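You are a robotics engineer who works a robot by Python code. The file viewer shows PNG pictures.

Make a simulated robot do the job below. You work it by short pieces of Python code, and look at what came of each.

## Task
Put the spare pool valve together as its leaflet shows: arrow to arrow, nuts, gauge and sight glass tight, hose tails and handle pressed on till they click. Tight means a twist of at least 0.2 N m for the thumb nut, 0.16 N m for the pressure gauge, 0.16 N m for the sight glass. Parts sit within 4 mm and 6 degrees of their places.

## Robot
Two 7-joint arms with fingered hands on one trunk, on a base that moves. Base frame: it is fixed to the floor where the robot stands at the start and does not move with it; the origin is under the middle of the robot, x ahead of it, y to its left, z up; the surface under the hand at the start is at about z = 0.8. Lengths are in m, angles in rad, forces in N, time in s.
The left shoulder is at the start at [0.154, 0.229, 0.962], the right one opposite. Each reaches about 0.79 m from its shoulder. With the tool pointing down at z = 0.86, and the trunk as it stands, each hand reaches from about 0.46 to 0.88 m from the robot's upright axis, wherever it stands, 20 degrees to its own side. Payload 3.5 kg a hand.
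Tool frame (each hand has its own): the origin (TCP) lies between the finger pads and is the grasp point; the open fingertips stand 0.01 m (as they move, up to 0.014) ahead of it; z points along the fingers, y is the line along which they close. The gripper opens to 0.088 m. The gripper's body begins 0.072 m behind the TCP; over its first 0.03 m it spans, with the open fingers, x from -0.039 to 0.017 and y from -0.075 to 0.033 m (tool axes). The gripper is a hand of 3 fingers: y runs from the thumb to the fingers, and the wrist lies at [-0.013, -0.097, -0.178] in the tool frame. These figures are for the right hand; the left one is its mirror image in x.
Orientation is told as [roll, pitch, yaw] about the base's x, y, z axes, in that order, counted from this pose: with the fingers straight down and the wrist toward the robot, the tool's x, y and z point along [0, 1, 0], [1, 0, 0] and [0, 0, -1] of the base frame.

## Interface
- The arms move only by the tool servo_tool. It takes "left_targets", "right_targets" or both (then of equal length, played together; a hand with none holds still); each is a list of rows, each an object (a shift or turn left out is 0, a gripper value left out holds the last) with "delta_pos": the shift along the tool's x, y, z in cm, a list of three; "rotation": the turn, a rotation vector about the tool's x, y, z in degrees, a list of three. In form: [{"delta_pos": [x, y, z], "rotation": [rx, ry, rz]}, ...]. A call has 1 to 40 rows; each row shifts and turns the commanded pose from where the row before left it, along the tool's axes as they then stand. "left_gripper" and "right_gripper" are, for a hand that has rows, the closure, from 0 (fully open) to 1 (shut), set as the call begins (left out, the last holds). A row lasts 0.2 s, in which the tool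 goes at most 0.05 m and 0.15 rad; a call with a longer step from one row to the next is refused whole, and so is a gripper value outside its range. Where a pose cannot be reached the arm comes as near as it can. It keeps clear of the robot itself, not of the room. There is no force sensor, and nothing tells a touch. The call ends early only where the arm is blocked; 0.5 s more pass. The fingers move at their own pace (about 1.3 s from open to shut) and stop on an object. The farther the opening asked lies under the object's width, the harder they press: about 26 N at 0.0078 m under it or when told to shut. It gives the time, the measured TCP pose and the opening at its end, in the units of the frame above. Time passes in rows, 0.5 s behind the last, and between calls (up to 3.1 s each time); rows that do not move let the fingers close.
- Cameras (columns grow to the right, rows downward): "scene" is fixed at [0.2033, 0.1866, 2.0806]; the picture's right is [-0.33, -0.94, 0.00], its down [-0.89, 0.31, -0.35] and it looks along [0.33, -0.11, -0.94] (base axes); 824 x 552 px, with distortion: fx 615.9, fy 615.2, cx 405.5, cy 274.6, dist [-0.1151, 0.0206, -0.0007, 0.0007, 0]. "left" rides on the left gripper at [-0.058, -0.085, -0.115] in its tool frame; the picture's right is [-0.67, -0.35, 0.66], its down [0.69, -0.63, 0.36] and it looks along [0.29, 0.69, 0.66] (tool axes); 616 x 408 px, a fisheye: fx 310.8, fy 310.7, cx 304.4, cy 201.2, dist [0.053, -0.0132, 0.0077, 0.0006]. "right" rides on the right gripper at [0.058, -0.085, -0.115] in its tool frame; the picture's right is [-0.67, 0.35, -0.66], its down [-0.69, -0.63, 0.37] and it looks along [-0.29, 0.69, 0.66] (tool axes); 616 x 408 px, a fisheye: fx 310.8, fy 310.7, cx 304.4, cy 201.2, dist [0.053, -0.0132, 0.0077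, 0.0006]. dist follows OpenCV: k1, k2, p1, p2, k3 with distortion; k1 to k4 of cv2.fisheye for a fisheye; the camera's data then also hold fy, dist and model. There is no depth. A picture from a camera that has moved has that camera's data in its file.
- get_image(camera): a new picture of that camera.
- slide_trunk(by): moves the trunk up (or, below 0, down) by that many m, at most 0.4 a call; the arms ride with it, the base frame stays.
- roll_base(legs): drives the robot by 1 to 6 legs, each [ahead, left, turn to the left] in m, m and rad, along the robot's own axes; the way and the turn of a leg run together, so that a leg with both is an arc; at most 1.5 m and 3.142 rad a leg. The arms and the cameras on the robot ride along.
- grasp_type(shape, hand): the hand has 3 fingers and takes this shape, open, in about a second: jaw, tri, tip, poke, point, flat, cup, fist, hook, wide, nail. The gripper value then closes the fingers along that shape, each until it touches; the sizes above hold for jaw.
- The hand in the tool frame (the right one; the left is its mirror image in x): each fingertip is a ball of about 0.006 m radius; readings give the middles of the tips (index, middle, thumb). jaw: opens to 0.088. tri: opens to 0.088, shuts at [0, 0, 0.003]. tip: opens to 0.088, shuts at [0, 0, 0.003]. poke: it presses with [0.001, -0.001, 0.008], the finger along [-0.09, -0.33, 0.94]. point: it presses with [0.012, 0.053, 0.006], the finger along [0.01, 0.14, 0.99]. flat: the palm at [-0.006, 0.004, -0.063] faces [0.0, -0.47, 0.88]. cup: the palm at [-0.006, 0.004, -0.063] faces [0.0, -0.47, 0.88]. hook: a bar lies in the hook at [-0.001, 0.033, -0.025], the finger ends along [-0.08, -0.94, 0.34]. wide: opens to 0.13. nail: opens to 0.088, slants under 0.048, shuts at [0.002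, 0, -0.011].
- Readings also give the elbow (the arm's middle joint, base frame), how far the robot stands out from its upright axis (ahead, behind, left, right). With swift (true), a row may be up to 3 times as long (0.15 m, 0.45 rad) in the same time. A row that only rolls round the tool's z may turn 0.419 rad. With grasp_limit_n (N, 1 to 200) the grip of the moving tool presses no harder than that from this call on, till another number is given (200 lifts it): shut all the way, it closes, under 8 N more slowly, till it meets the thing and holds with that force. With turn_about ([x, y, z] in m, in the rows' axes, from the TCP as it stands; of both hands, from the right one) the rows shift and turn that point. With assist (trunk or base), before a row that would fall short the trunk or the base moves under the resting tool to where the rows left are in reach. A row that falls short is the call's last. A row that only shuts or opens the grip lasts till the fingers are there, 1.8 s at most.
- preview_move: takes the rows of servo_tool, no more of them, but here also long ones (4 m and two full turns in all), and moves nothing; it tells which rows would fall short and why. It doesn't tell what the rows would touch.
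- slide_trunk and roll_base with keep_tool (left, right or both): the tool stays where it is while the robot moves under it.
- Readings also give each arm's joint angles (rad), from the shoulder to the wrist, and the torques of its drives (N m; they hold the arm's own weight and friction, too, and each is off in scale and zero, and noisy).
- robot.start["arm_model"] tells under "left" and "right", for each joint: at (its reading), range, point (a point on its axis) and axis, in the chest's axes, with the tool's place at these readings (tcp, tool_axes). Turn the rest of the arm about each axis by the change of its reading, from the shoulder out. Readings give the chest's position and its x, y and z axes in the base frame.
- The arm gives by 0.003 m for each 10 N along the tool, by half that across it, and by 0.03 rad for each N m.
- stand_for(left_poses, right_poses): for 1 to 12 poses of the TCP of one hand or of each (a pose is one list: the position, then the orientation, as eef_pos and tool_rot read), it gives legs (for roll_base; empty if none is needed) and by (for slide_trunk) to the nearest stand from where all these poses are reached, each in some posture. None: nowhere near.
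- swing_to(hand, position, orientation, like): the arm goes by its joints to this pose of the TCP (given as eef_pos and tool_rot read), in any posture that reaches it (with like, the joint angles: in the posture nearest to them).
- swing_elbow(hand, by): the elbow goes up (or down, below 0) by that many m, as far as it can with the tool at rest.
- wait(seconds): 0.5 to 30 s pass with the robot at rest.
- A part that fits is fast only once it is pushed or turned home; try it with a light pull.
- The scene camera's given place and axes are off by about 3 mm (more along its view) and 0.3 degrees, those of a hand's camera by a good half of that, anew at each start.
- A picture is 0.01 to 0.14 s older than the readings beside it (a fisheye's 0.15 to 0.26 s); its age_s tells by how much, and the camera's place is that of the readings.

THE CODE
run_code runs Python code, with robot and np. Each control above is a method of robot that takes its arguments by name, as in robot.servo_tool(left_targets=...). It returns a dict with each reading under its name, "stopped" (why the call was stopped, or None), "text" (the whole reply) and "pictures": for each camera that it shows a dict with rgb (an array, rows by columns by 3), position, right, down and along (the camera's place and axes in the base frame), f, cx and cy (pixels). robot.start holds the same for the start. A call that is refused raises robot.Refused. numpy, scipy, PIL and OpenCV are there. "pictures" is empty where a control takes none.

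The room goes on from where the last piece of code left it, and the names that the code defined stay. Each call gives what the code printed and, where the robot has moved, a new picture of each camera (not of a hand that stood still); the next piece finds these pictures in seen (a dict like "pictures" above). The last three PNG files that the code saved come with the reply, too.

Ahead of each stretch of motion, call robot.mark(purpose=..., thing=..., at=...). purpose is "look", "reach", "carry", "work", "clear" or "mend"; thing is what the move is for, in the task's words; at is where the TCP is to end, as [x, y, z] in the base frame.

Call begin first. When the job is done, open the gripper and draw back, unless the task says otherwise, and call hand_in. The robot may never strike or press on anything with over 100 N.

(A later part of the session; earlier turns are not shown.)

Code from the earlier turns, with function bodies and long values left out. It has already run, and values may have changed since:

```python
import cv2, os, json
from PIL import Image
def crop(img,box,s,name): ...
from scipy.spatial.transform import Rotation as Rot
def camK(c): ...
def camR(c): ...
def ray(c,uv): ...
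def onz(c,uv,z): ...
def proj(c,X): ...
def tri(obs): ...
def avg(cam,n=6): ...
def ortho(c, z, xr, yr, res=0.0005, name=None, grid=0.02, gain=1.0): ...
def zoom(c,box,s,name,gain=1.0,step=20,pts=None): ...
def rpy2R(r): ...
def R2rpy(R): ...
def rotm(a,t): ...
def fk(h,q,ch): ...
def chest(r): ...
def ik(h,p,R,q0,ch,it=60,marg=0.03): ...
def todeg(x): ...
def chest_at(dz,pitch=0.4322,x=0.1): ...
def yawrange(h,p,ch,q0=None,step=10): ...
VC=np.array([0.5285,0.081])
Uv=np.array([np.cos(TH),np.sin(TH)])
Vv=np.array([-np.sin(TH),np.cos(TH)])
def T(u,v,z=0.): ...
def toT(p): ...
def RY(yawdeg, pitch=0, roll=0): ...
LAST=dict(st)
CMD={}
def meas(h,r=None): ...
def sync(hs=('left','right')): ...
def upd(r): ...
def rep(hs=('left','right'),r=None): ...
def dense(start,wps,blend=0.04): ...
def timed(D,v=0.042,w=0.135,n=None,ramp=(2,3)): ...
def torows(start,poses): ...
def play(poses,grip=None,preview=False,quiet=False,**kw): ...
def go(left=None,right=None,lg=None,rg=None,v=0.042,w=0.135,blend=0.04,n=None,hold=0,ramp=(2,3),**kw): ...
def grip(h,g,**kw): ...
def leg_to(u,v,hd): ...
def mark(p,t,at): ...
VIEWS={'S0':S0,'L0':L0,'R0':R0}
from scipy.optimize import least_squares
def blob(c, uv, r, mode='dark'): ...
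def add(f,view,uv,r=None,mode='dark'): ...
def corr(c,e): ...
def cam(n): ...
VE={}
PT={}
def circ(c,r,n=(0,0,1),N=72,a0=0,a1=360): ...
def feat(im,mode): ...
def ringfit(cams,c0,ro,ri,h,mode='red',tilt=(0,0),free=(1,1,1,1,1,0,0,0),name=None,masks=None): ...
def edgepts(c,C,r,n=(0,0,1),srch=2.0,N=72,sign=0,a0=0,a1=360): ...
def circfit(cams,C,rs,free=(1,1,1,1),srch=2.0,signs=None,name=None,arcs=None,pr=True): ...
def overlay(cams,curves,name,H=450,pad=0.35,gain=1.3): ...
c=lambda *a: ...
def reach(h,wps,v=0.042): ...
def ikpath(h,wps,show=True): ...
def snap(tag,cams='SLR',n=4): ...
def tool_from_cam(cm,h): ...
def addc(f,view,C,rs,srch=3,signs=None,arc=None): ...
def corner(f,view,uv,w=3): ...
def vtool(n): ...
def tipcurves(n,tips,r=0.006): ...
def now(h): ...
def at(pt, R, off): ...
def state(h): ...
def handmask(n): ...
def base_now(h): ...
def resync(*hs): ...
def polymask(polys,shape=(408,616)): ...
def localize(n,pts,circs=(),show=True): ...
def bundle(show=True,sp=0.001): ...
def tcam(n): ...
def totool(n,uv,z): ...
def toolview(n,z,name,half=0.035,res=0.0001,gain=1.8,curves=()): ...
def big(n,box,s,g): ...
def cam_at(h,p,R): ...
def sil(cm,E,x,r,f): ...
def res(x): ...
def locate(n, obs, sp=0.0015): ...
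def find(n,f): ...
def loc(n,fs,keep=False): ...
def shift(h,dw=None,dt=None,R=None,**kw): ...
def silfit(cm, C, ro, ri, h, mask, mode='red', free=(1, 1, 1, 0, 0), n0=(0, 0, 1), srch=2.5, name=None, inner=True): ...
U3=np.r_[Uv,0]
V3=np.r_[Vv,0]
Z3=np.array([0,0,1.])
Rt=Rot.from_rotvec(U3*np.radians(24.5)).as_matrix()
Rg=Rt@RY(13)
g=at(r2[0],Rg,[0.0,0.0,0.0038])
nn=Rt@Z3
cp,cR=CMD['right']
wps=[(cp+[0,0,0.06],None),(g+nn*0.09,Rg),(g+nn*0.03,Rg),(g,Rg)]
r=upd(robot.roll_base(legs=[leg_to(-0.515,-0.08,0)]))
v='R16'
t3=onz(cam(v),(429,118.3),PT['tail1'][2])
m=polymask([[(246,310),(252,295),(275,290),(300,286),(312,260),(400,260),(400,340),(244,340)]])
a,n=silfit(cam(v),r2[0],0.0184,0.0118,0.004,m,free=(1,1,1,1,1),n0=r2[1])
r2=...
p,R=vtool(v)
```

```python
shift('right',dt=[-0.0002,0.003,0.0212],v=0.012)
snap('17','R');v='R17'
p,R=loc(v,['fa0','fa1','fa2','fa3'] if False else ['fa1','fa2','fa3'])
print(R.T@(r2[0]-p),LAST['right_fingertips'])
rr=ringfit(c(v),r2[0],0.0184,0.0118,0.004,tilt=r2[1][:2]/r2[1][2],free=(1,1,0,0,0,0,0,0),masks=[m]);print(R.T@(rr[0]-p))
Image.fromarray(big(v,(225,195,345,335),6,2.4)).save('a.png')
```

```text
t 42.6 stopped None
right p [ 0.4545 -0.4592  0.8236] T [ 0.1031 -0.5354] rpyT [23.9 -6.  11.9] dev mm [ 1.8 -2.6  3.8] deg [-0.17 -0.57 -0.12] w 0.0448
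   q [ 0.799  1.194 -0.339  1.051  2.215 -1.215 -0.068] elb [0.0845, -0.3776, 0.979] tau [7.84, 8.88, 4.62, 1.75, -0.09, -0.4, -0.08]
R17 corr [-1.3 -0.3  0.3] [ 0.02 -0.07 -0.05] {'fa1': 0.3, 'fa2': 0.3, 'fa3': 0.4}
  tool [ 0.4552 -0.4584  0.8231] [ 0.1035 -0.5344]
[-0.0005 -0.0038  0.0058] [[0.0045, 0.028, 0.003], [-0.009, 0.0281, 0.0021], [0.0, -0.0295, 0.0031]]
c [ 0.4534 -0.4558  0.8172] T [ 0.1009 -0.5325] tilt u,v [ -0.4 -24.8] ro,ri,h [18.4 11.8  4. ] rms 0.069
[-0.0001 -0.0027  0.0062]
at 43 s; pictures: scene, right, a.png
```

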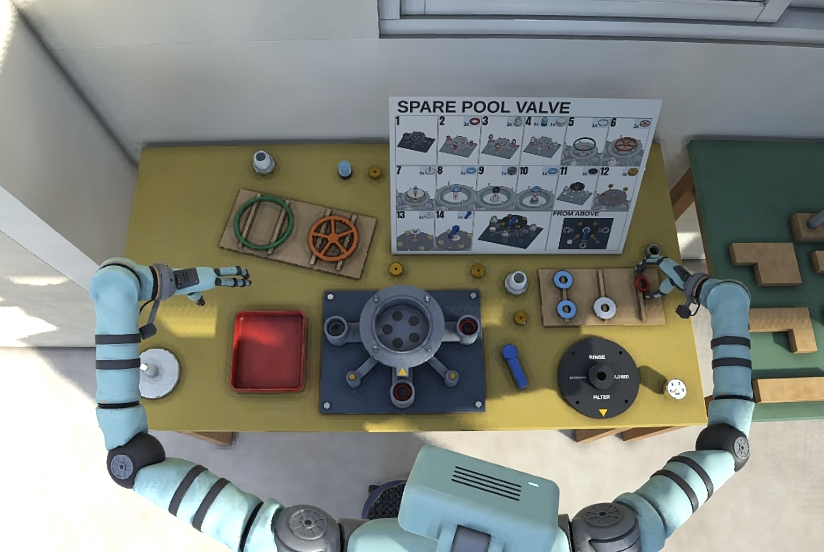

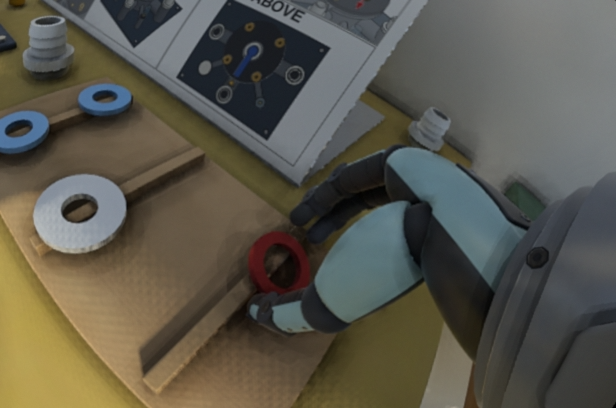

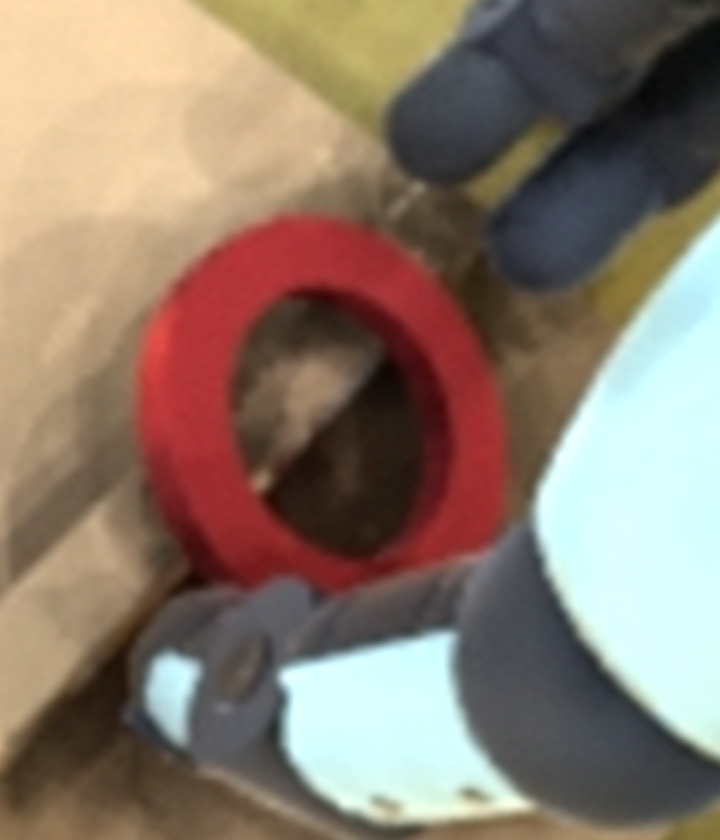

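```python
def ribd(X):
    t=toT(X);dv=max(-0.5315-t[1],t[1]+0.5245,0);dz=max(t[2]-0.816,0);du=max(t[0]-0.131,0)
    return np.sqrt(dv*dv+dz*dz+du*du),t[2]-0.806
for t in LAST['right_fingertips']:
    X=p+R@t;print(toT(X),np.array(ribd(X))*1e3)
for uv in[(139,365.5),(149.5,373),(232,279),(242,289),(281,227.5),(291,235)]:print(uv,toT(onz(cam('R16'),uv,0.816)))
print(toT(onz(cam('R16'),(151.5,378),0.806)),toT(onz(cam('R16'),(151.5,378),0.808)))
ctr=(rr[0]+r2[0])/2
for psi in(13,18,23):
  for x0 in(0,-0.001,-0.002):
    Rq=Rt@RY(psi);gq=at(ctr,Rq,[-x0,0,0.0042])
    print(psi,x0,[(np.array(ribd(gq+Rq@t))*1e3).round(1).tolist() for t in([0.005,0.0215,0.003],[-0.009,0.0215,0.003],[0,-0.023,0.003])])
```

```text
[ 0.1297 -0.5235  0.825 ] [ 9.0788 19.0248]
[ 0.1329 -0.5358  0.8204] [ 6.4654 14.4072]
[ 0.0748 -0.5392  0.8173] [ 7.7761 11.3044]
(139, 365.5) [ 0.0142 -0.5244  0.816 ]
(149.5, 373) [ 0.0152 -0.5301  0.816 ]
(232, 279) [ 0.0804 -0.5252  0.816 ]
(242, 289) [ 0.0796 -0.533   0.816 ]
(281, 227.5) [ 0.1323 -0.5232  0.816 ]
(291, 235) [ 0.1324 -0.5313  0.816 ]
[ 0.0152 -0.5305  0.806 ] [ 0.015  -0.5309  0.808 ]
13 0 [[6.3, 16.3], [5.5, 10.7], [6.6, 10.1]]
13 -0.001 [[5.9, 15.9], [6.4, 10.3], [7.5, 9.7]]
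13 -0.002 [[5.5, 15.5], [7.2, 9.9], [8.4, 9.3]]
18 0 [[7.2, 17.0], [3.9, 11.5], [8.4, 9.3]]
18 -0.001 [[6.7, 16.6], [4.6, 11.1], [9.2, 8.9]]
18 -0.002 [[6.2, 16.2], [5.4, 10.7], [10.1, 8.6]]
23 0 [[8.2, 17.7], [2.9, 12.3], [10.1, 8.6]]
23 -0.001 [[7.6, 17.3], [3.3, 12.0], [10.9, 8.2]]
23 -0.002 [[7.0, 16.9], [3.8, 11.6], [11.7, 7.8]]
at 43 s; pictures: none, as the robot has not moved
```

```python
cp,cR=CMD['right']
play({'right':[(cp+cR@[-0.001,-0.0025,-0.0005],cR)]},{'right':0.535})
snap('18','R');v='R18'
p,R=loc(v,['fa1','fa2','fa3'])
print(R.T@(ctr-p),LAST['right_fingertips'])
rr=ringfit(c(v),r2[0],0.0184,0.0118,0.004,tilt=r2[1][:2]/r2[1][2],free=(1,1,0,0,0,0,0,0),masks=[m]);print(R.T@(rr[0]-p))
Image.fromarray(big(v,(225,195,345,335),6,2.4)).save('a.png')
```

```text
t 43.3 stopped None
right p [ 0.4533 -0.4568  0.8223] T [ 0.1012 -0.5335] rpyT [23.8 -5.7 11.9] dev mm [3.2 0.6 2.7] deg [-0.2  -0.33 -0.07] w 0.0354
   q [ 0.791  1.196 -0.335  1.054  2.218 -1.215 -0.072] elb [0.0841, -0.3743, 0.9755] tau [9.25, 11.22, 5.85, 1.26, -0.09, -0.05, -0.09]
R18 corr [ 0.3 -2.2  0.1] [ 0.06  0.   -0.05] {'fa1': 0.3, 'fa2': 0.1, 'fa3': 0.4}
  tool [ 0.4547 -0.4588  0.8231] [ 0.1032 -0.5349]
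[ 0.0001 -0.0029  0.0062] [[0.0051, 0.0219, 0.0032], [-0.0087, 0.0247, 0.0032], [0.0008, -0.0201, 0.0014]]
c [ 0.4538 -0.4559  0.8172] T [ 0.1014 -0.5325] tilt u,v [ -0.4 -24.8] ro,ri,h [18.4 11.8  4. ] rms 0.096
[ 0.0001 -0.0018  0.0063]
at 43 s; pictures: scene, right, a.png
```

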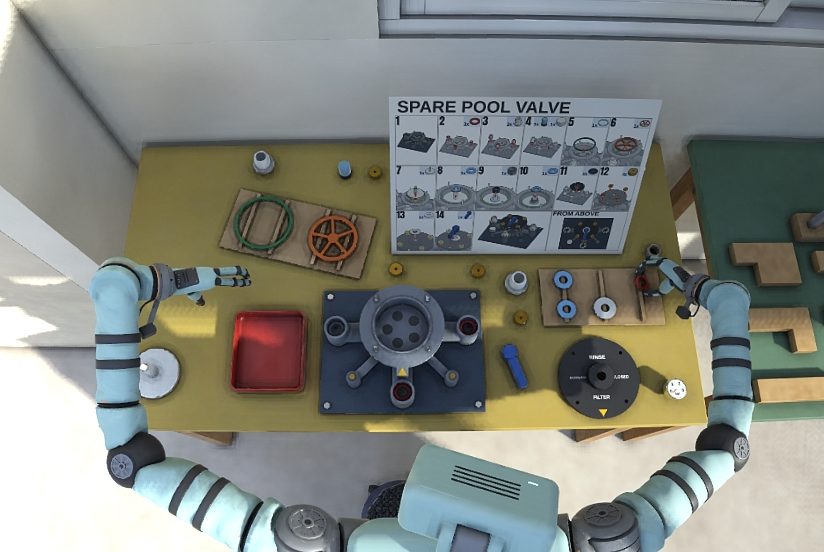

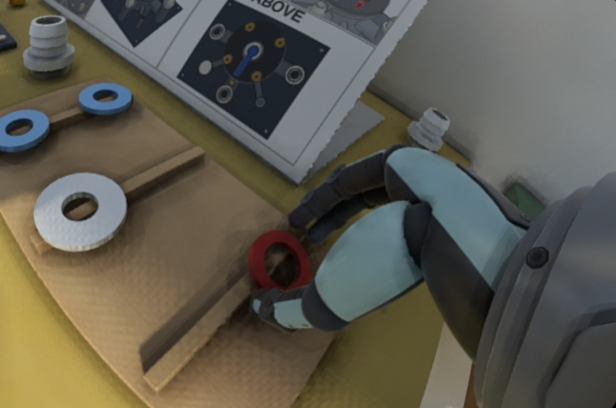

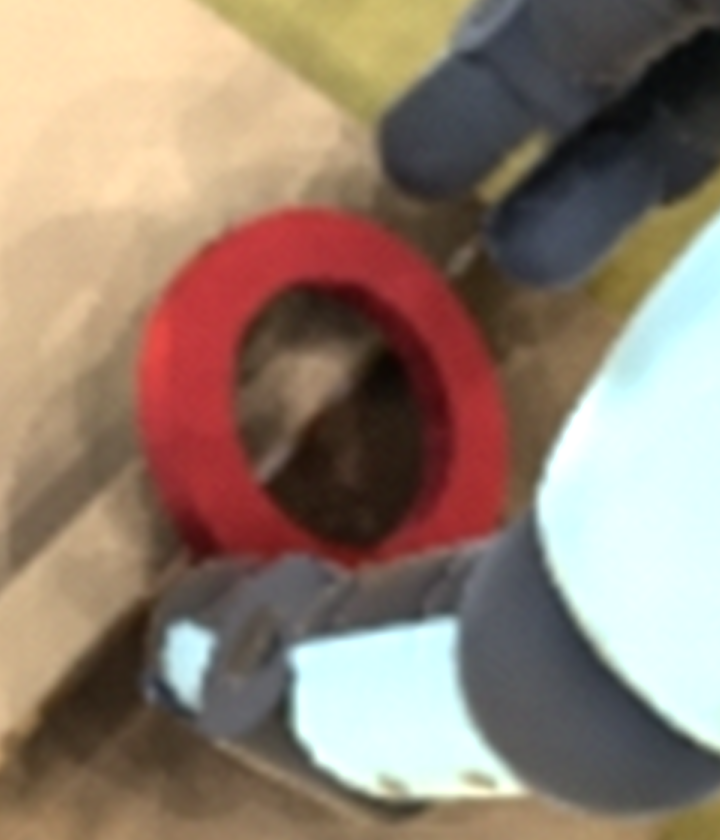

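```python
cp,cR=CMD['right']
mark('mend','red sealing ring',cp)
play({'right':[(cp+cR@[0,0,-0.005],cR),(cp+cR@[0,0,-0.005],cR),(cp+cR@[0,0.0005,-0.002],cR),(cp+cR@[0.0003,0.0008,-0.0005],cR)]},{'right':0.52})
snap('19','R');v='R19'
p,R=loc(v,['fa1','fa2','fa3'])
print(R.T@(ctr-p),LAST['right_fingertips'])
rr=ringfit(c(v),r2[0],0.0184,0.0118,0.004,tilt=r2[1][:2]/r2[1][2],free=(1,1,0,0,0,0,0,0),masks=[m]);print(R.T@(rr[0]-p))
Image.fromarray(big(v,(225,195,345,335),6,2.4)).save('a.png')
```

```text
t 44.4 stopped None
right p [ 0.4532 -0.4592  0.8221] T [ 0.1019 -0.5358] rpyT [24.1 -5.6 11.8] dev mm [ 2.4 -1.8  1.9] deg [ 0.04 -0.19 -0.16] w 0.0425
   q [ 0.796  1.194 -0.339  1.049  2.217 -1.222 -0.068] elb [0.086, -0.3756, 0.9764] tau [10.42, 11.52, 7.64, 1.86, 0.31, 0.2, -0.01]
R19 corr [-0.3 -0.2 -0.9] [ 0.04 -0.06 -0.02] {'fa1': 0.2, 'fa2': 0.3, 'fa3': 0.3}
  tool [ 0.4543 -0.459   0.8221] [ 0.1028 -0.5353]
[ 0.0007 -0.0023  0.0054] [[0.0044, 0.0261, 0.0028], [-0.0086, 0.0271, 0.0029], [-0.0001, -0.028, 0.0032]]
c [ 0.4553 -0.4576  0.8172] T [ 0.1034 -0.5337] tilt u,v [ -0.4 -24.8] ro,ri,h [18.4 11.8  4. ] rms 0.076
[-0.0006  0.0005  0.0051]
at 44 s; pictures: scene, right, a.png
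```

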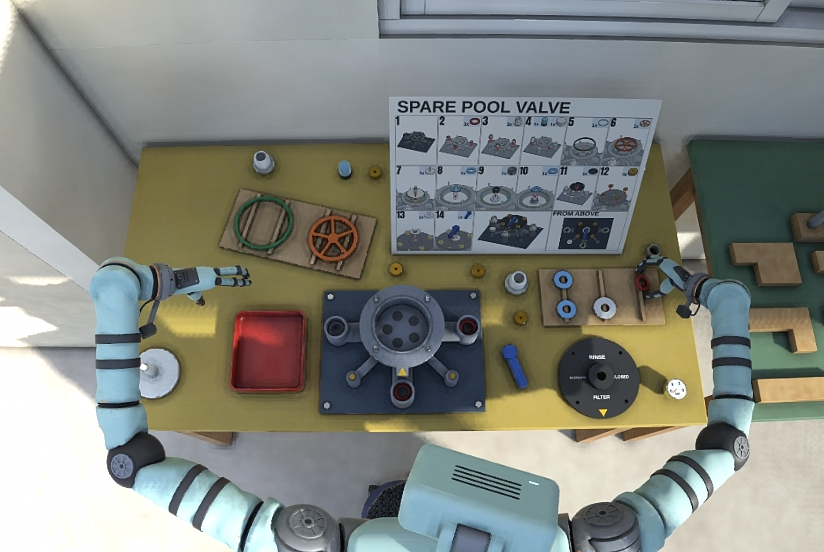

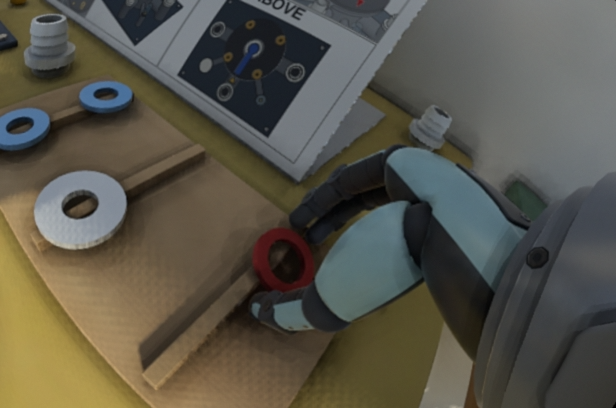

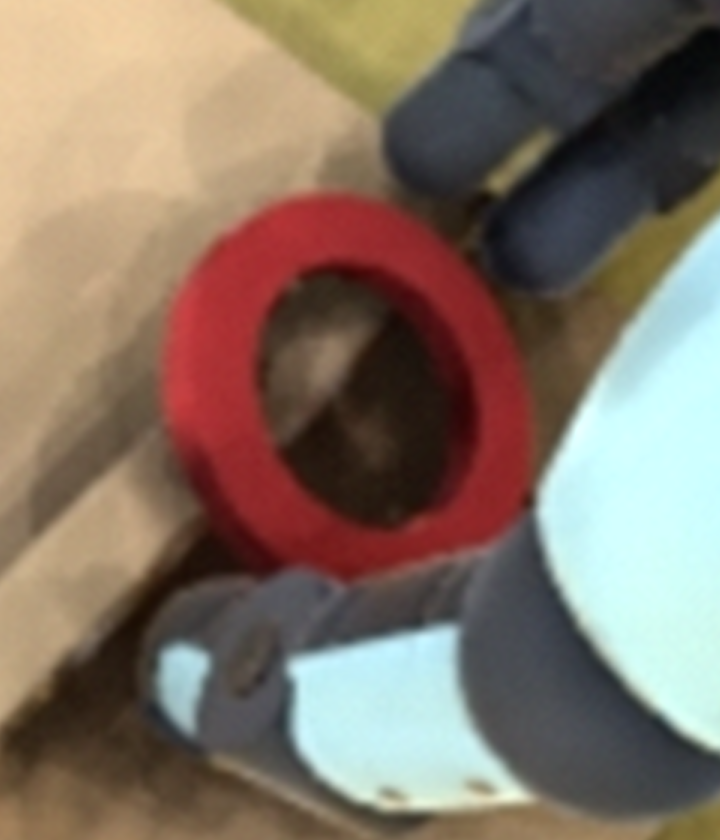

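```python
mark('reach','red sealing ring',CMD['right'][0])
grip('right',1.0,grasp_limit_n=2.5)
snap('20','R');v='R20'
Image.fromarray(big(v,(225,195,345,335),6,2.4)).save('a.png')
m20=polymask([[(250,300),(256,280),(275,277),(304,277),(312,260),(400,260),(400,340),(244,340)],[(283,222),(286,235),(297,241),(302,247),(312,257),(320,260),(340,220)]])
a,n=silfit(tcam(v),np.r_[-0.001,0,0.005],0.0184,0.0118,0.004,m20,free=(1,1,0,1,1))
```

```text
t 45.2 stopped None
right p [ 0.4536 -0.4591  0.8217] T [ 0.1022 -0.5356] rpyT [24.1 -5.6 11.9] dev mm [ 2.8 -1.7  1.5] deg [ 0.04 -0.19 -0.05] w 0.03
   q [ 0.796  1.194 -0.337  1.049  2.217 -1.222 -0.068] elb [0.086, -0.3756, 0.9764] tau [10.31, 11.44, 7.09, 1.14, 0.04, 0.03, -0.09]
tips [[0.0056, 0.0209, 0.003], [-0.0085, 0.0195, 0.0037], [-0.0003, -0.0241, 0.0031]]
sil [-0.0017  0.0007  0.005 ] [-0.029  0.006  1.   ] bleed 0.05 med 0.25 96
at 45 s; pictures: scene, right, a.png
```

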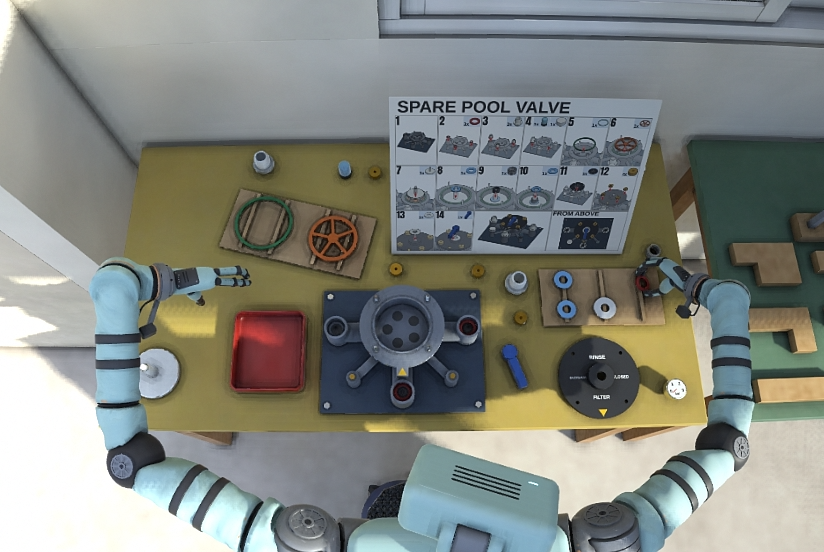

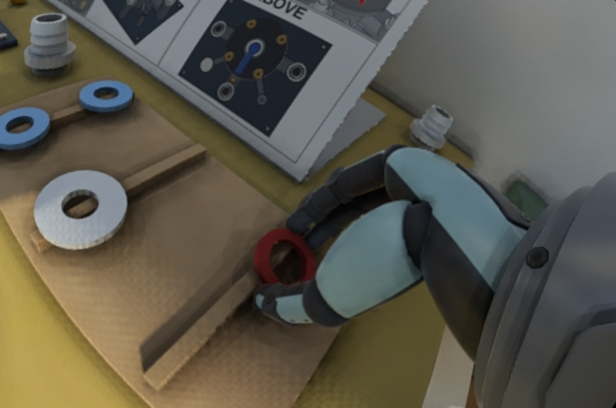

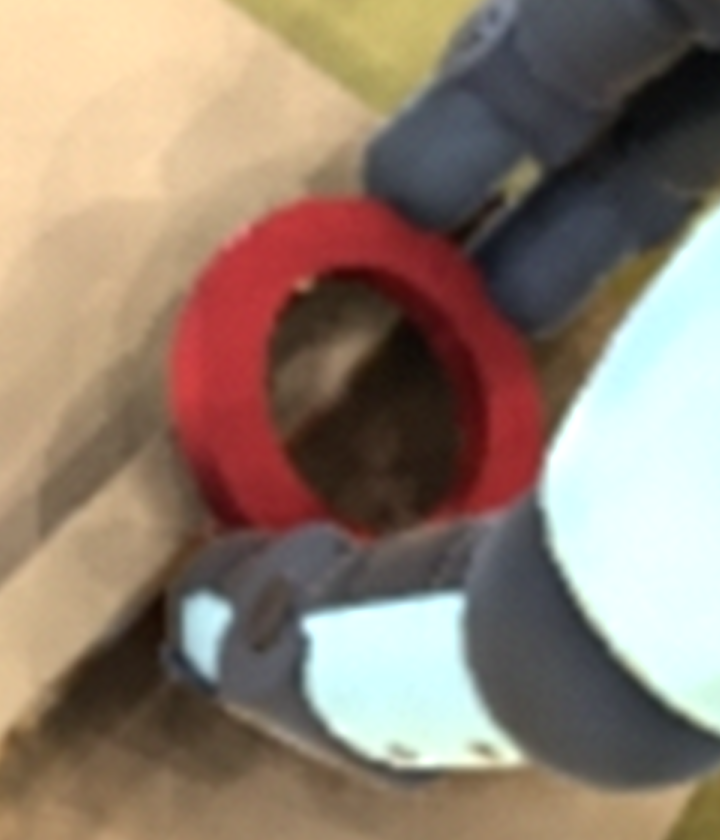

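```python
resync('right');cp,cR=CMD['right']
R=RY(30);off=np.array([-0.0012,-0.0005,0.004]);g=at(np.r_[PT['portL'][:2],0.886],R,off)
mark('carry','red sealing ring',g-[0,0,0.01])
wps=[(cp+nn*0.02+[0,0,0.03],None),(T(0.05,-0.38,0.95),RY(20)),(g+[0,0,0.06],R),(g,R)]
ikpath('right',wps)
go(right=wps)
print(LAST['right_fingertips'])
snap('21','SLR')
Image.fromarray(big('R21',(205,195,345,335),6,2.)).save('a.png')
u,v=proj(cam('L21'),PT['portL']+[0,0,0.015]).astype(int)
Image.fromarray(big('L21',(u-40,v-40,u+40,v+40),10,1.6)).save('b.png')
```

```text
[ 0.103 -0.544  0.87 ] e 0.0001 [ 0.88  1.24 -0.35  1.01  2.26 -1.32 -0.01] elb [-0.27 -0.57  1.  ]
[ 0.05 -0.38  0.95] e 0.0000 [ 1.12  1.43 -0.6   1.86  1.79 -1.39  0.77] elb [-0.27 -0.58  1.07]
[-0.004  0.134  0.95 ] e 0.0000 [ 1.86  0.1  -1.07  1.25  1.45 -1.68  1.49] elb [-0.13 -0.2   1.08]
[-0.004  0.134  0.89 ] e 0.0001 [ 1.76  0.08 -1.14  1.26  1.32 -1.58  1.49] elb [-0.13 -0.21  1.04]
t 50.6 stopped None
right p [0.5671 0.2081 0.8862] T [-0.0042  0.1328] rpyT [-0.1  0.1 30. ] dev mm [-0.3 -1.3 -3.8] deg [-0.13  0.09 -0.01] w 0.0299
   q [ 1.756  0.089 -1.14   1.295  1.328 -1.604  1.517] elb [0.341, -0.076, 1.0428] tau [14.68, 3.73, 8.75, 0.83, -0.29, 0.03, -0.07]
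[[0.0056, 0.0209, 0.003], [-0.0101, 0.0206, 0.0032], [-0.0007, -0.0227, 0.0033]]
at 51 s; pictures: scene, right, a.png, b.png
```

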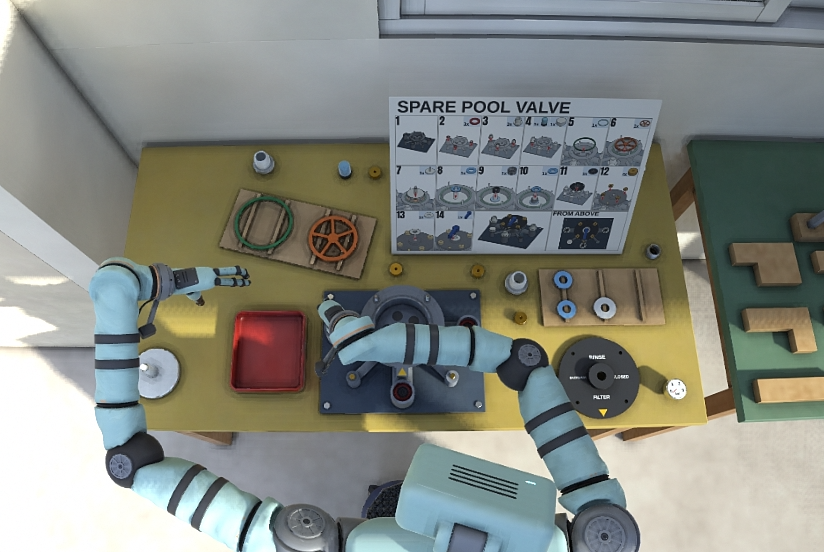

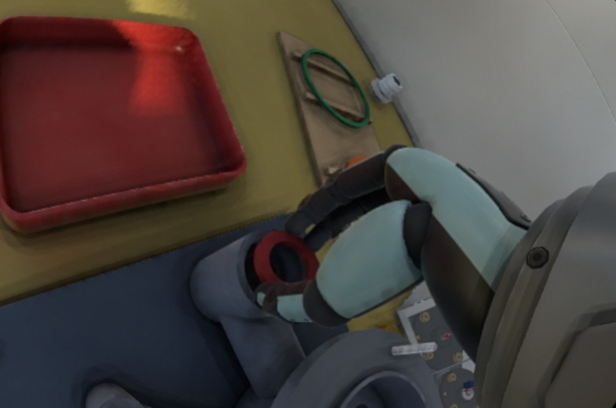

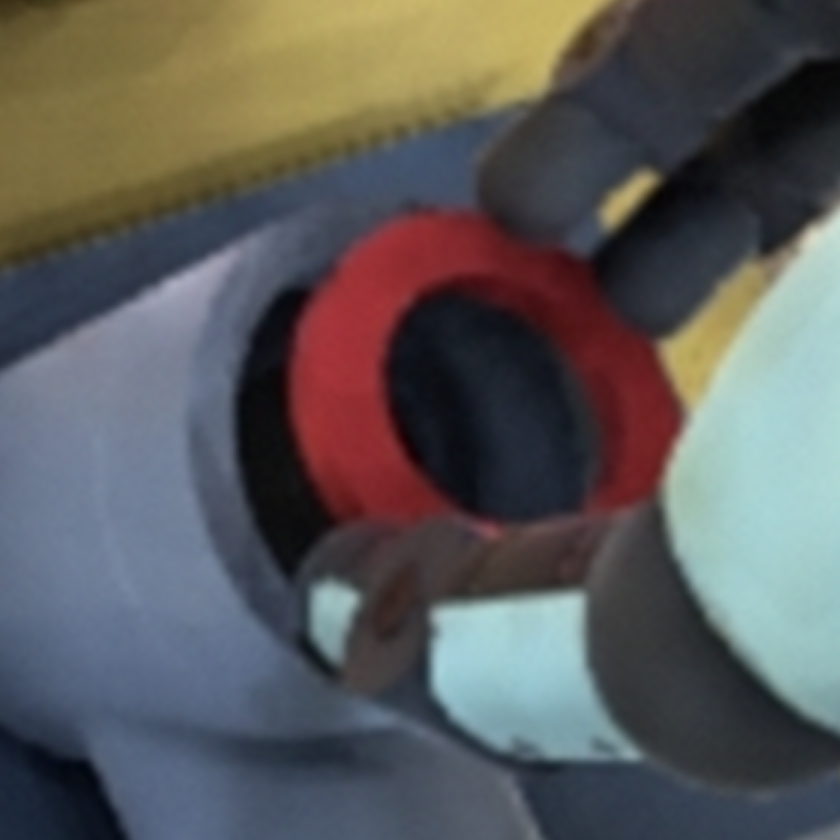

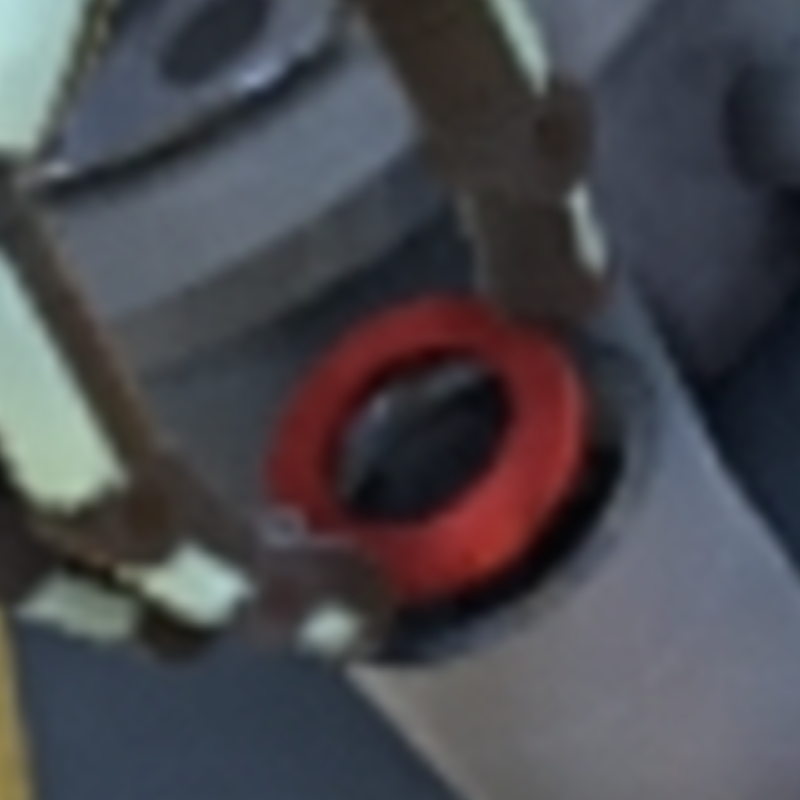

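```python
loc('L16',['portL','portF','boltNL','boltFL','nutA'],keep=False)
VE['L21']=VE['L16'].copy();print(VIEWS['L21']['position']-VIEWS['L16']['position'])
xr=circfit(c('R21'),PT['portL'],[0.024,0.0191],free=(1,1,0,0),srch=4,signs=[0,1])
locate('R21',{'portL':proj(cam('R21'),xr[:3])})
p,R=vtool('R21')
m21=polymask([[(250,300),(256,281),(275,279),(304,278),(312,260),(400,260),(400,340),(244,340)],[(283,222),(286,233),(297,238),(303,241),(312,254),(320,256),(340,220)]])
u,v=proj(cam('L21'),PT['portL']+[0,0,0.015]).astype(int);u-=40;v-=40
mL=polymask([np.array([(250,500),(380,540),(410,620),(250,680)])/10+[u,v],np.array([(480,280),(500,330),(580,350),(620,280)])/10+[u,v]])
rr=ringfit(c('R21','L21'),p+R@off,0.0184,0.0118,0.004,masks=[m21,mL],name='a.png');print('tool',R.T@(rr[0]-p),'ring-port',(rr[0]-PT['portL'])*1e3)
overlay(c('R21','L21'),[circ(PT['portL'],0.024),circ(PT['portL'],0.0191)],'b.png',600,0.2,2)
```

```text
L16 corr [-0.2  0.1 -1.2] [0.12 0.   0.02] {'portL': 0.2, 'portF': 0.6, 'boltNL': 0.4, 'boltFL': 0.1, 'nutA': 0.1}
  tool [0.6624 0.3825 1.0008] [0.0302 0.3285]
[ 0.0005  0.0009 -0.0013]
c [0.569  0.2096 0.8699] T [-0.0028  0.1348] r [24.  19.1] med 0.55 46
R21 corr [-0.1  2.1 -0.4] [-0.04 -0.   -0.  ] {'portL': 0.0}
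  tool [0.5672 0.2057 0.8854] [-0.0033  0.1305]
c [0.5694 0.2036 0.8786] T [-0.0006  0.1293] tilt u,v [-4.5 14. ] ro,ri,h [18.4 11.8  4. ] rms 0.135
tool [-0.0024  0.0018  0.0068] ring-port [ 2.2671 -4.5038  8.6772]
at 51 s; pictures: a.png, b.png
```

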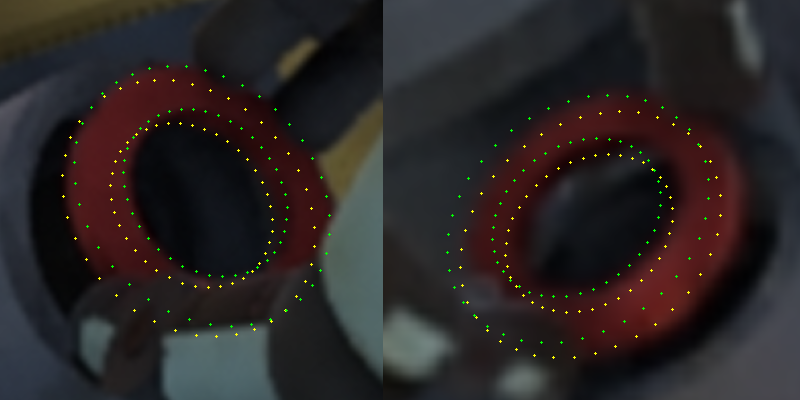

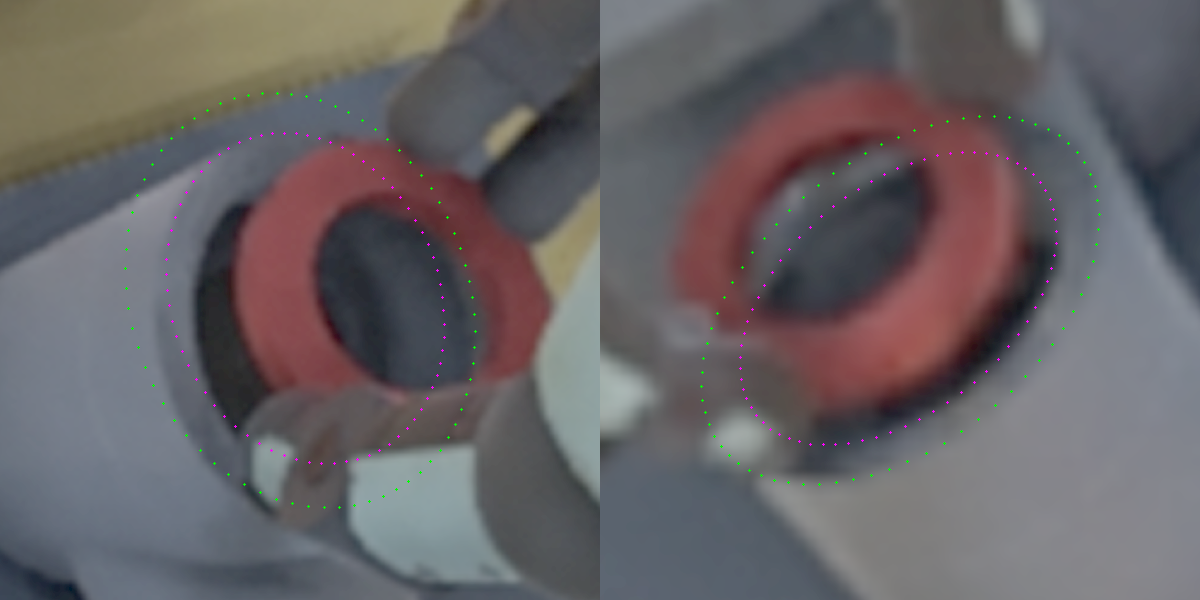

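```python
def ptsfit(cm,sets,z,c0):
    def res(x): return np.concatenate([np.linalg.norm(onz(cm,E,z).reshape(-1,3)[:,:2]-x,axis=1)-r for E,r in sets])*1e3
    s=least_squares(res,np.array(c0[:2]),x_scale=1e-3,loss='soft_l1',f_scale=0.3);print('ptsfit',s.x,s.fun.round(1));return np.r_[s.x,z]
VE['R21']=np.zeros(6)
o=np.array([205,195])
x=ptsfit(cam('R21'),[(np.array([(300,290),(255,335),(238,400),(240,470),(262,545),(285,580)])/6+o,0.0191),(np.array([(260,232),(215,290),(188,380),(190,480),(215,560),(260,630)])/6+o,0.024)],PT['portL'][2],PT['portL'])
xr=circfit(c('R21'),x,[0.024,0.0191],free=(1,1,0,0),srch=1.3,signs=[0,1])
locate('R21',{'portL':proj(cam('R21'),xr[:3])});p,R=vtool('R21')
rr=ringfit(c('R21','L21'),p+R@off,0.0184,0.0118,0.004,masks=[m21,mL],name='a.png');print('tool',R.T@(rr[0]-p),R.T@rr[1],'ring-port',(rr[0]-PT['portL'])*1e3)
overlay(c('R21','L21'),[circ(PT['portL'],0.024),circ(PT['portL'],0.0191)],'b.png',600,0.2,2)
```

```text
ptsfit [0.5681 0.2042] [-0.8 -0.  -0.2 -0.2  0.1  0.   0.6  0.3 -0.  -0.   0.   0. ]
c [0.5685 0.2046 0.8699] T [-0.0018  0.1299] r [24.  19.1] med 0.34 68
R21 corr [-2.7 -1.7  0.1] [ 0.03 -0.05  0.01] {'portL': 0.1}
  tool [0.5683 0.2104 0.8847] [-0.0038  0.1353]
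c [0.5683 0.2089 0.8809] T [-0.0033  0.1339] tilt u,v [-2.4 13.4] ro,ri,h [18.4 11.8  4. ] rms 0.099
tool [-0.0015 -0.0002  0.0037] [ 0.2182  0.0736 -0.9731] ring-port [ 1.1637  0.721  10.9964]
at 51 s; pictures: a.png, b.png
```

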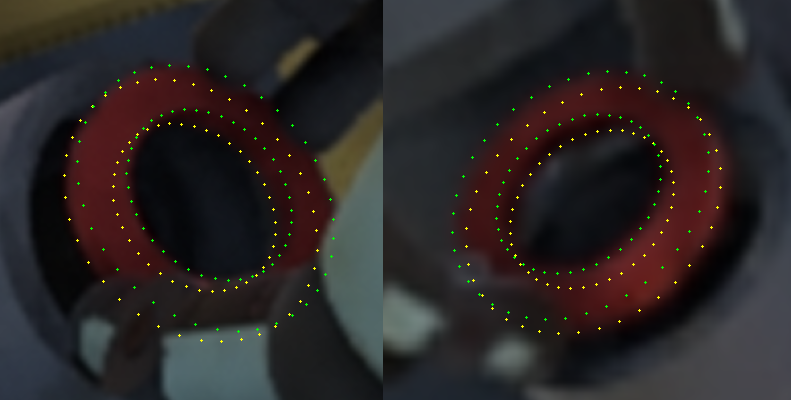

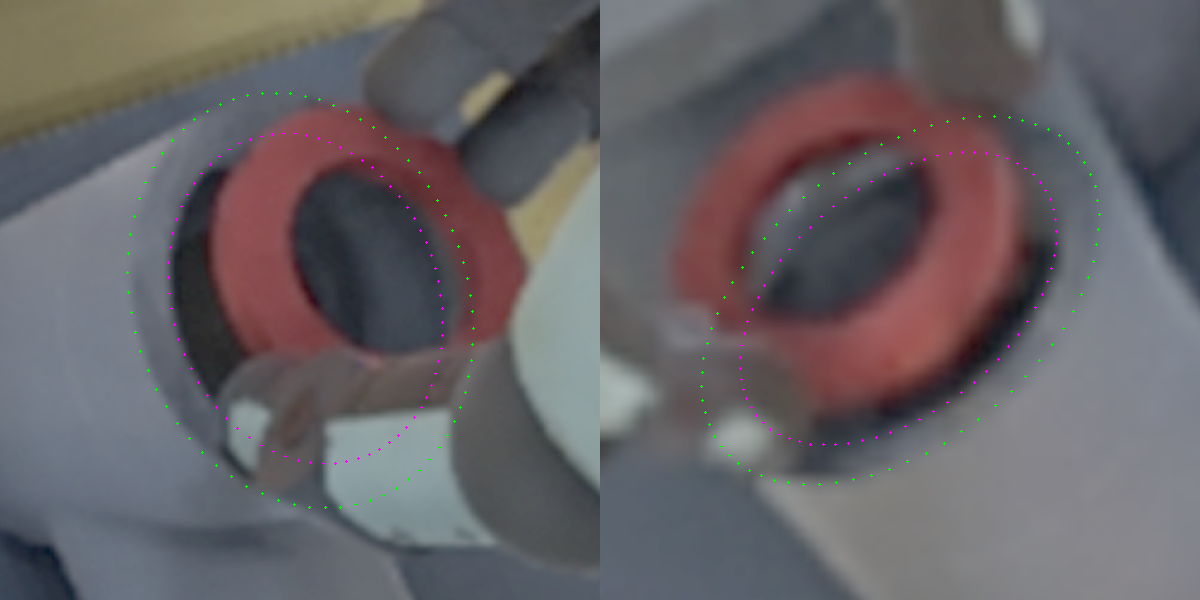

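```python
off=R.T@(rr[0]-p);nt=R.T@rr[1]
shift('right',dw=[-0.0012,-0.0010,-0.0055],v=0.004)
snap('22','LR');VE['L22']=VE['L16'].copy()
cm=cam('R22');xr=circfit([cm],PT['portL']+[0.001,-0.002,0],[0.024,0.0191],free=(1,1,0,0),srch=3,signs=[0,1])
locate('R22',{'portL':proj(cm,xr[:3])});p,R=vtool('R22')
rr=ringfit(c('R22','L22'),p+R@off,0.0184,0.0118,0.004,masks=[m21,None],tilt=rr[1][:2]);print('tool',R.T@(rr[0]-p),R.T@rr[1],'ring-port',(rr[0]-PT['portL'])*1e3)
overlay(c('R22','L22'),[circ(PT['portL'],0.024),circ(PT['portL'],0.0191)],'b.png',600,0.2,2)
```

```text
t 51.5 stopped None
right p [0.567  0.2083 0.8821] T [-0.0043  0.1329] rpyT [-0.2  0.1 30. ] dev mm [0.3 1.6 1.5] deg [-0.04 -0.09  0.06] w 0.0299
   q [ 1.749  0.089 -1.145  1.3    1.319 -1.602  1.52 ] elb [0.3428, -0.0787, 1.0404] tau [14.99, 3.13, 8.75, 0.72, -0.33, 0.0, -0.05]
c [0.5658 0.2072 0.8699] T [-0.0052  0.1315] r [24.  19.1] med 0.33 81
R22 corr [ 0.2 -1.4  0.3] [0.02 0.   0.  ] {'portL': 0.0}
  tool [0.5671 0.2087 0.8821] [-0.0044  0.1333]
c [0.567  0.2074 0.8785] T [-0.004  0.132] tilt u,v [-1.5 13.4] ro,ri,h [18.4 11.8  4. ] rms 0.108
tool [-0.0013 -0.0003  0.0035] [ 0.2123  0.0883 -0.9732] ring-port [-0.1241 -0.7729  8.5934]
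at 52 s; pictures: scene, right, b.png
```

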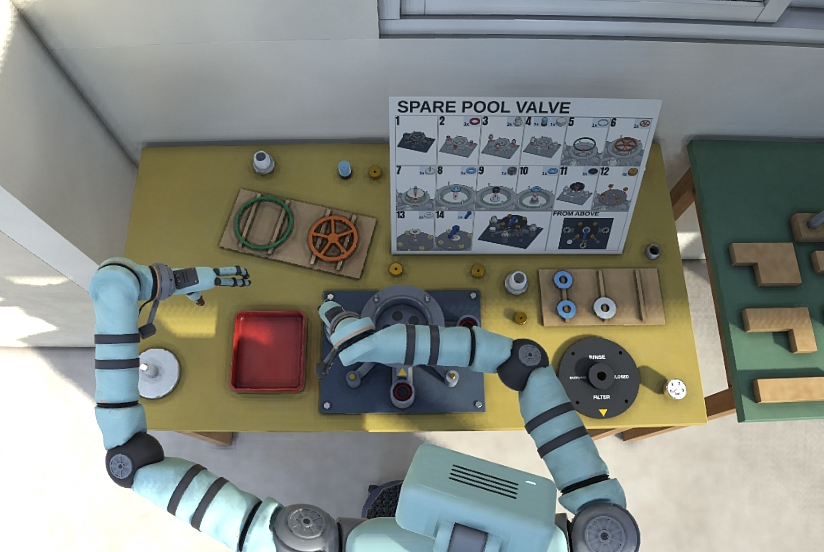

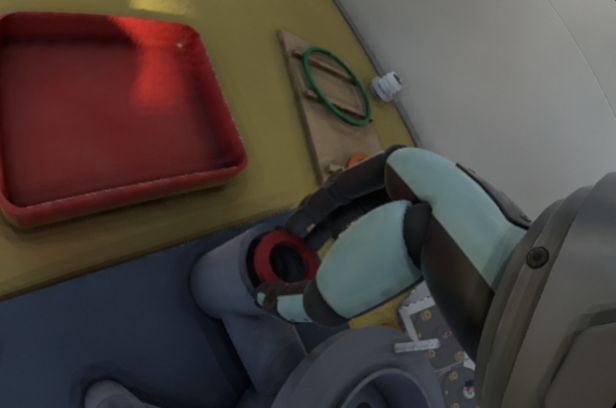

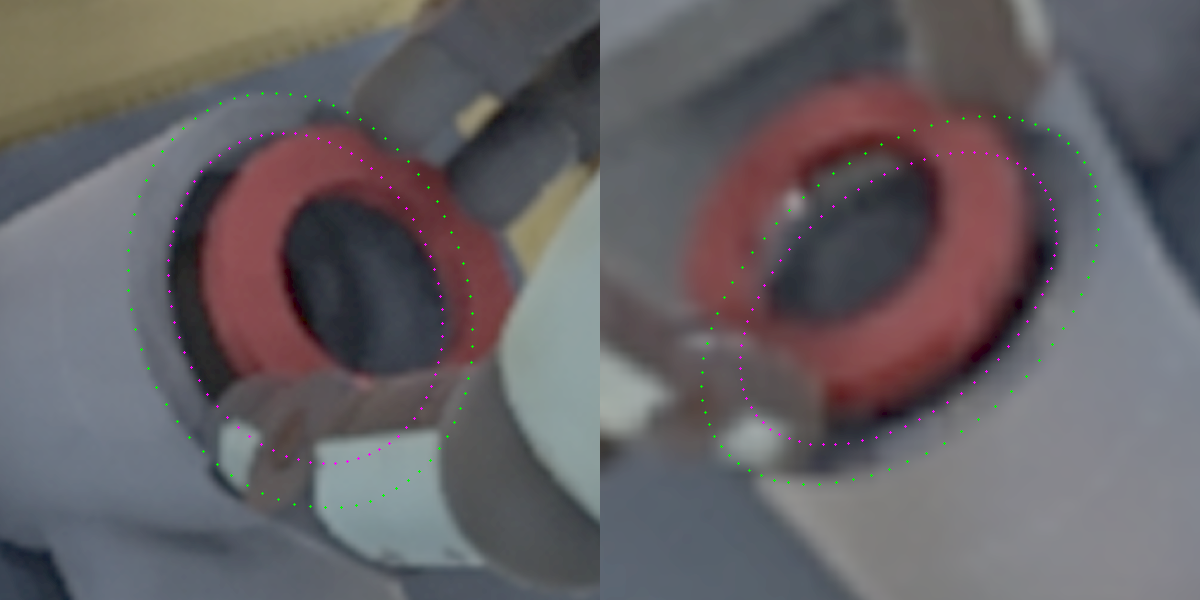

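```python
shift('right',dw=[0.0001,0.0005,-0.0025],v=0.004)
mark('clear','red sealing ring',CMD['right'][0]+[0,0,0.05])
grip('right',0.42,grasp_limit_n=20)
snap('23','LR');VE['L23']=VE['L16'].copy()
overlay(c('R23','L23'),[circ(PT['portL'],0.024,N=12),circ(PT['portL']-[0,0,0.013],0.0184,N=24)],'b.png',600,0.2,2)
```

```text
t 52.6 stopped None
right p [0.5663 0.2089 0.879 ] T [-0.0052  0.1333] rpyT [-0.1  0.1 30. ] dev mm [-0.3  0.4 -0.4] deg [ 0.09 -0.07  0.  ] w 0.0299
   q [ 1.745  0.086 -1.147  1.293  1.314 -1.593  1.515] elb [0.3419, -0.0803, 1.0379] tau [13.69, 2.95, 7.55, 0.6, -0.33, -0.13, -0.02]
t 54.0 stopped None
right p [0.5661 0.2099 0.879 ] T [-0.0057  0.1342] rpyT [-0.1  0.2 30. ] dev mm [-0.5  1.4 -0.4] deg [0.06 0.04 0.  ] w 0.0522
   q [ 1.745  0.084 -1.148  1.293  1.314 -1.595  1.517] elb [0.3419, -0.0803, 1.0379] tau [14.94, 3.88, 8.58, 0.78, -0.35, 0.04, -0.04]
tips [[0.0047, 0.0312, 0.0029], [-0.009, 0.0321, 0.0027], [-0.0005, -0.0326, 0.0031]]
at 54 s; pictures: scene, right, b.png
```

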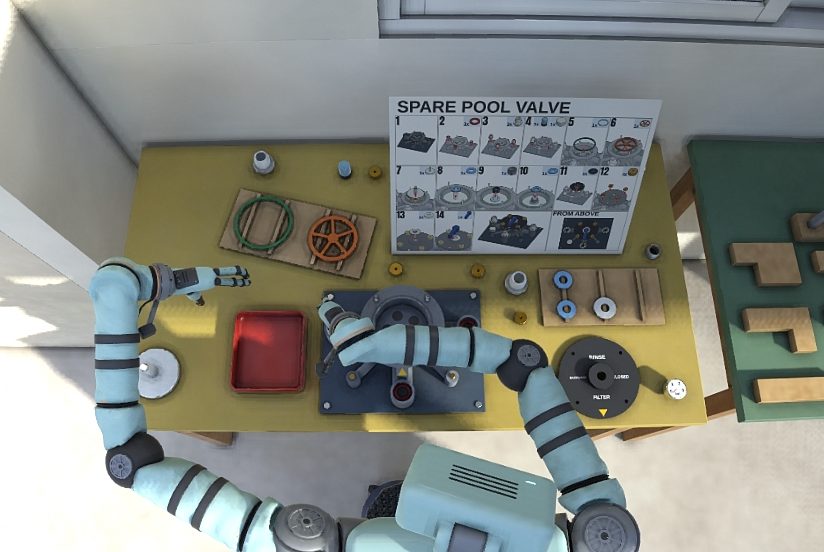

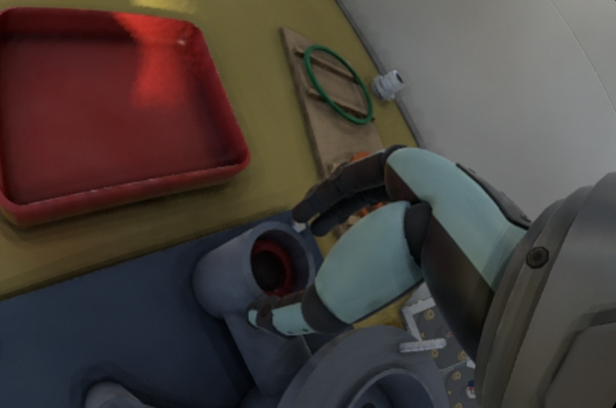

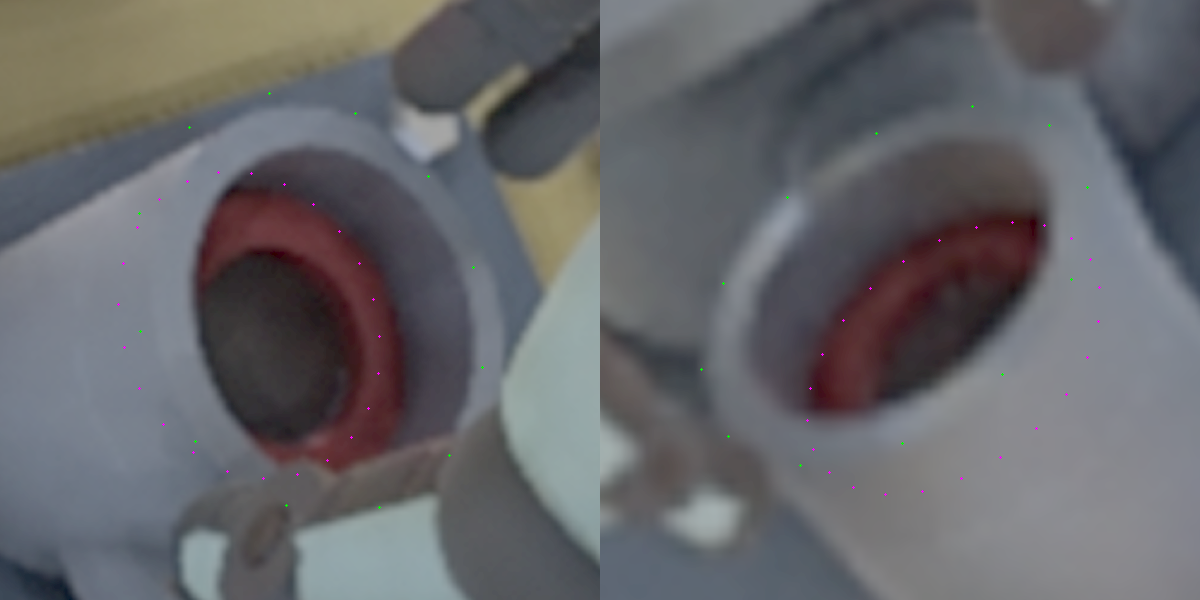

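```python
x=circfit(c('S16','R0','R1','L1','R16','R9'),PT['tail1'],[0.0108],srch=1.5,signs=[1])
ctr=x[:3];TZ=0.801
prof=[(0.850,0.0148),(0.821,0.0235),(0.813,0.0235),(TZ,0.018)]
overlay(c('R16','R9','R1'),[circ(np.r_[ctr[:2],z],r,N=48) for z,r in prof],'a.png',520,0.15,1.3)
def side(n,C,name,zr=(0.79,0.86),hw=0.035,res=0.0001):
    cm=cam(n);d=np.array(C)-cm['position'];d[2]=0;d/=np.linalg.norm(d);e=np.array([d[1],-d[0],0])
    Z,A=np.meshgrid(np.arange(zr[1],zr[0],-res),np.arange(-hw,hw,res),indexing='ij')
    X=np.c_[C[0]+A.ravel()*e[0],C[1]+A.ravel()*e[1],Z.ravel()];uv=proj(cm,X).reshape(Z.shape+(2,)).astype('f')
    im=cv2.remap(cm['rgb'],uv[...,0],uv[...,1],cv2.INTER_CUBIC);im=np.clip(255*(im/255.)**(1/1.3),0,255).astype(np.uint8)
    for z in np.arange(np.ceil(zr[0]*200)/200,zr[1],0.005):
        r=int(round((zr[1]-z)/res));cv2.putText(im,'%.3f'%z,(0,r+4),0,0.4,(255,255,0),1)
        for a in np.arange(-0.05,0.051,0.005):cv2.circle(im,(int(round((a+hw)/res)),r),2 if abs(a)<1e-6 else 1,(255,0,0),-1)
    if name:Image.fromarray(im).save(name)
    return im
Image.fromarray(np.hstack([side('R16',ctr,None),side('R9',ctr,None)])).save('b.png')
```

```text
c [ 0.5464 -0.1917  0.8513] T [ 0.1043 -0.2526] r [11.5] med 0.19 432
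at 54 s; pictures: a.png, b.png
```

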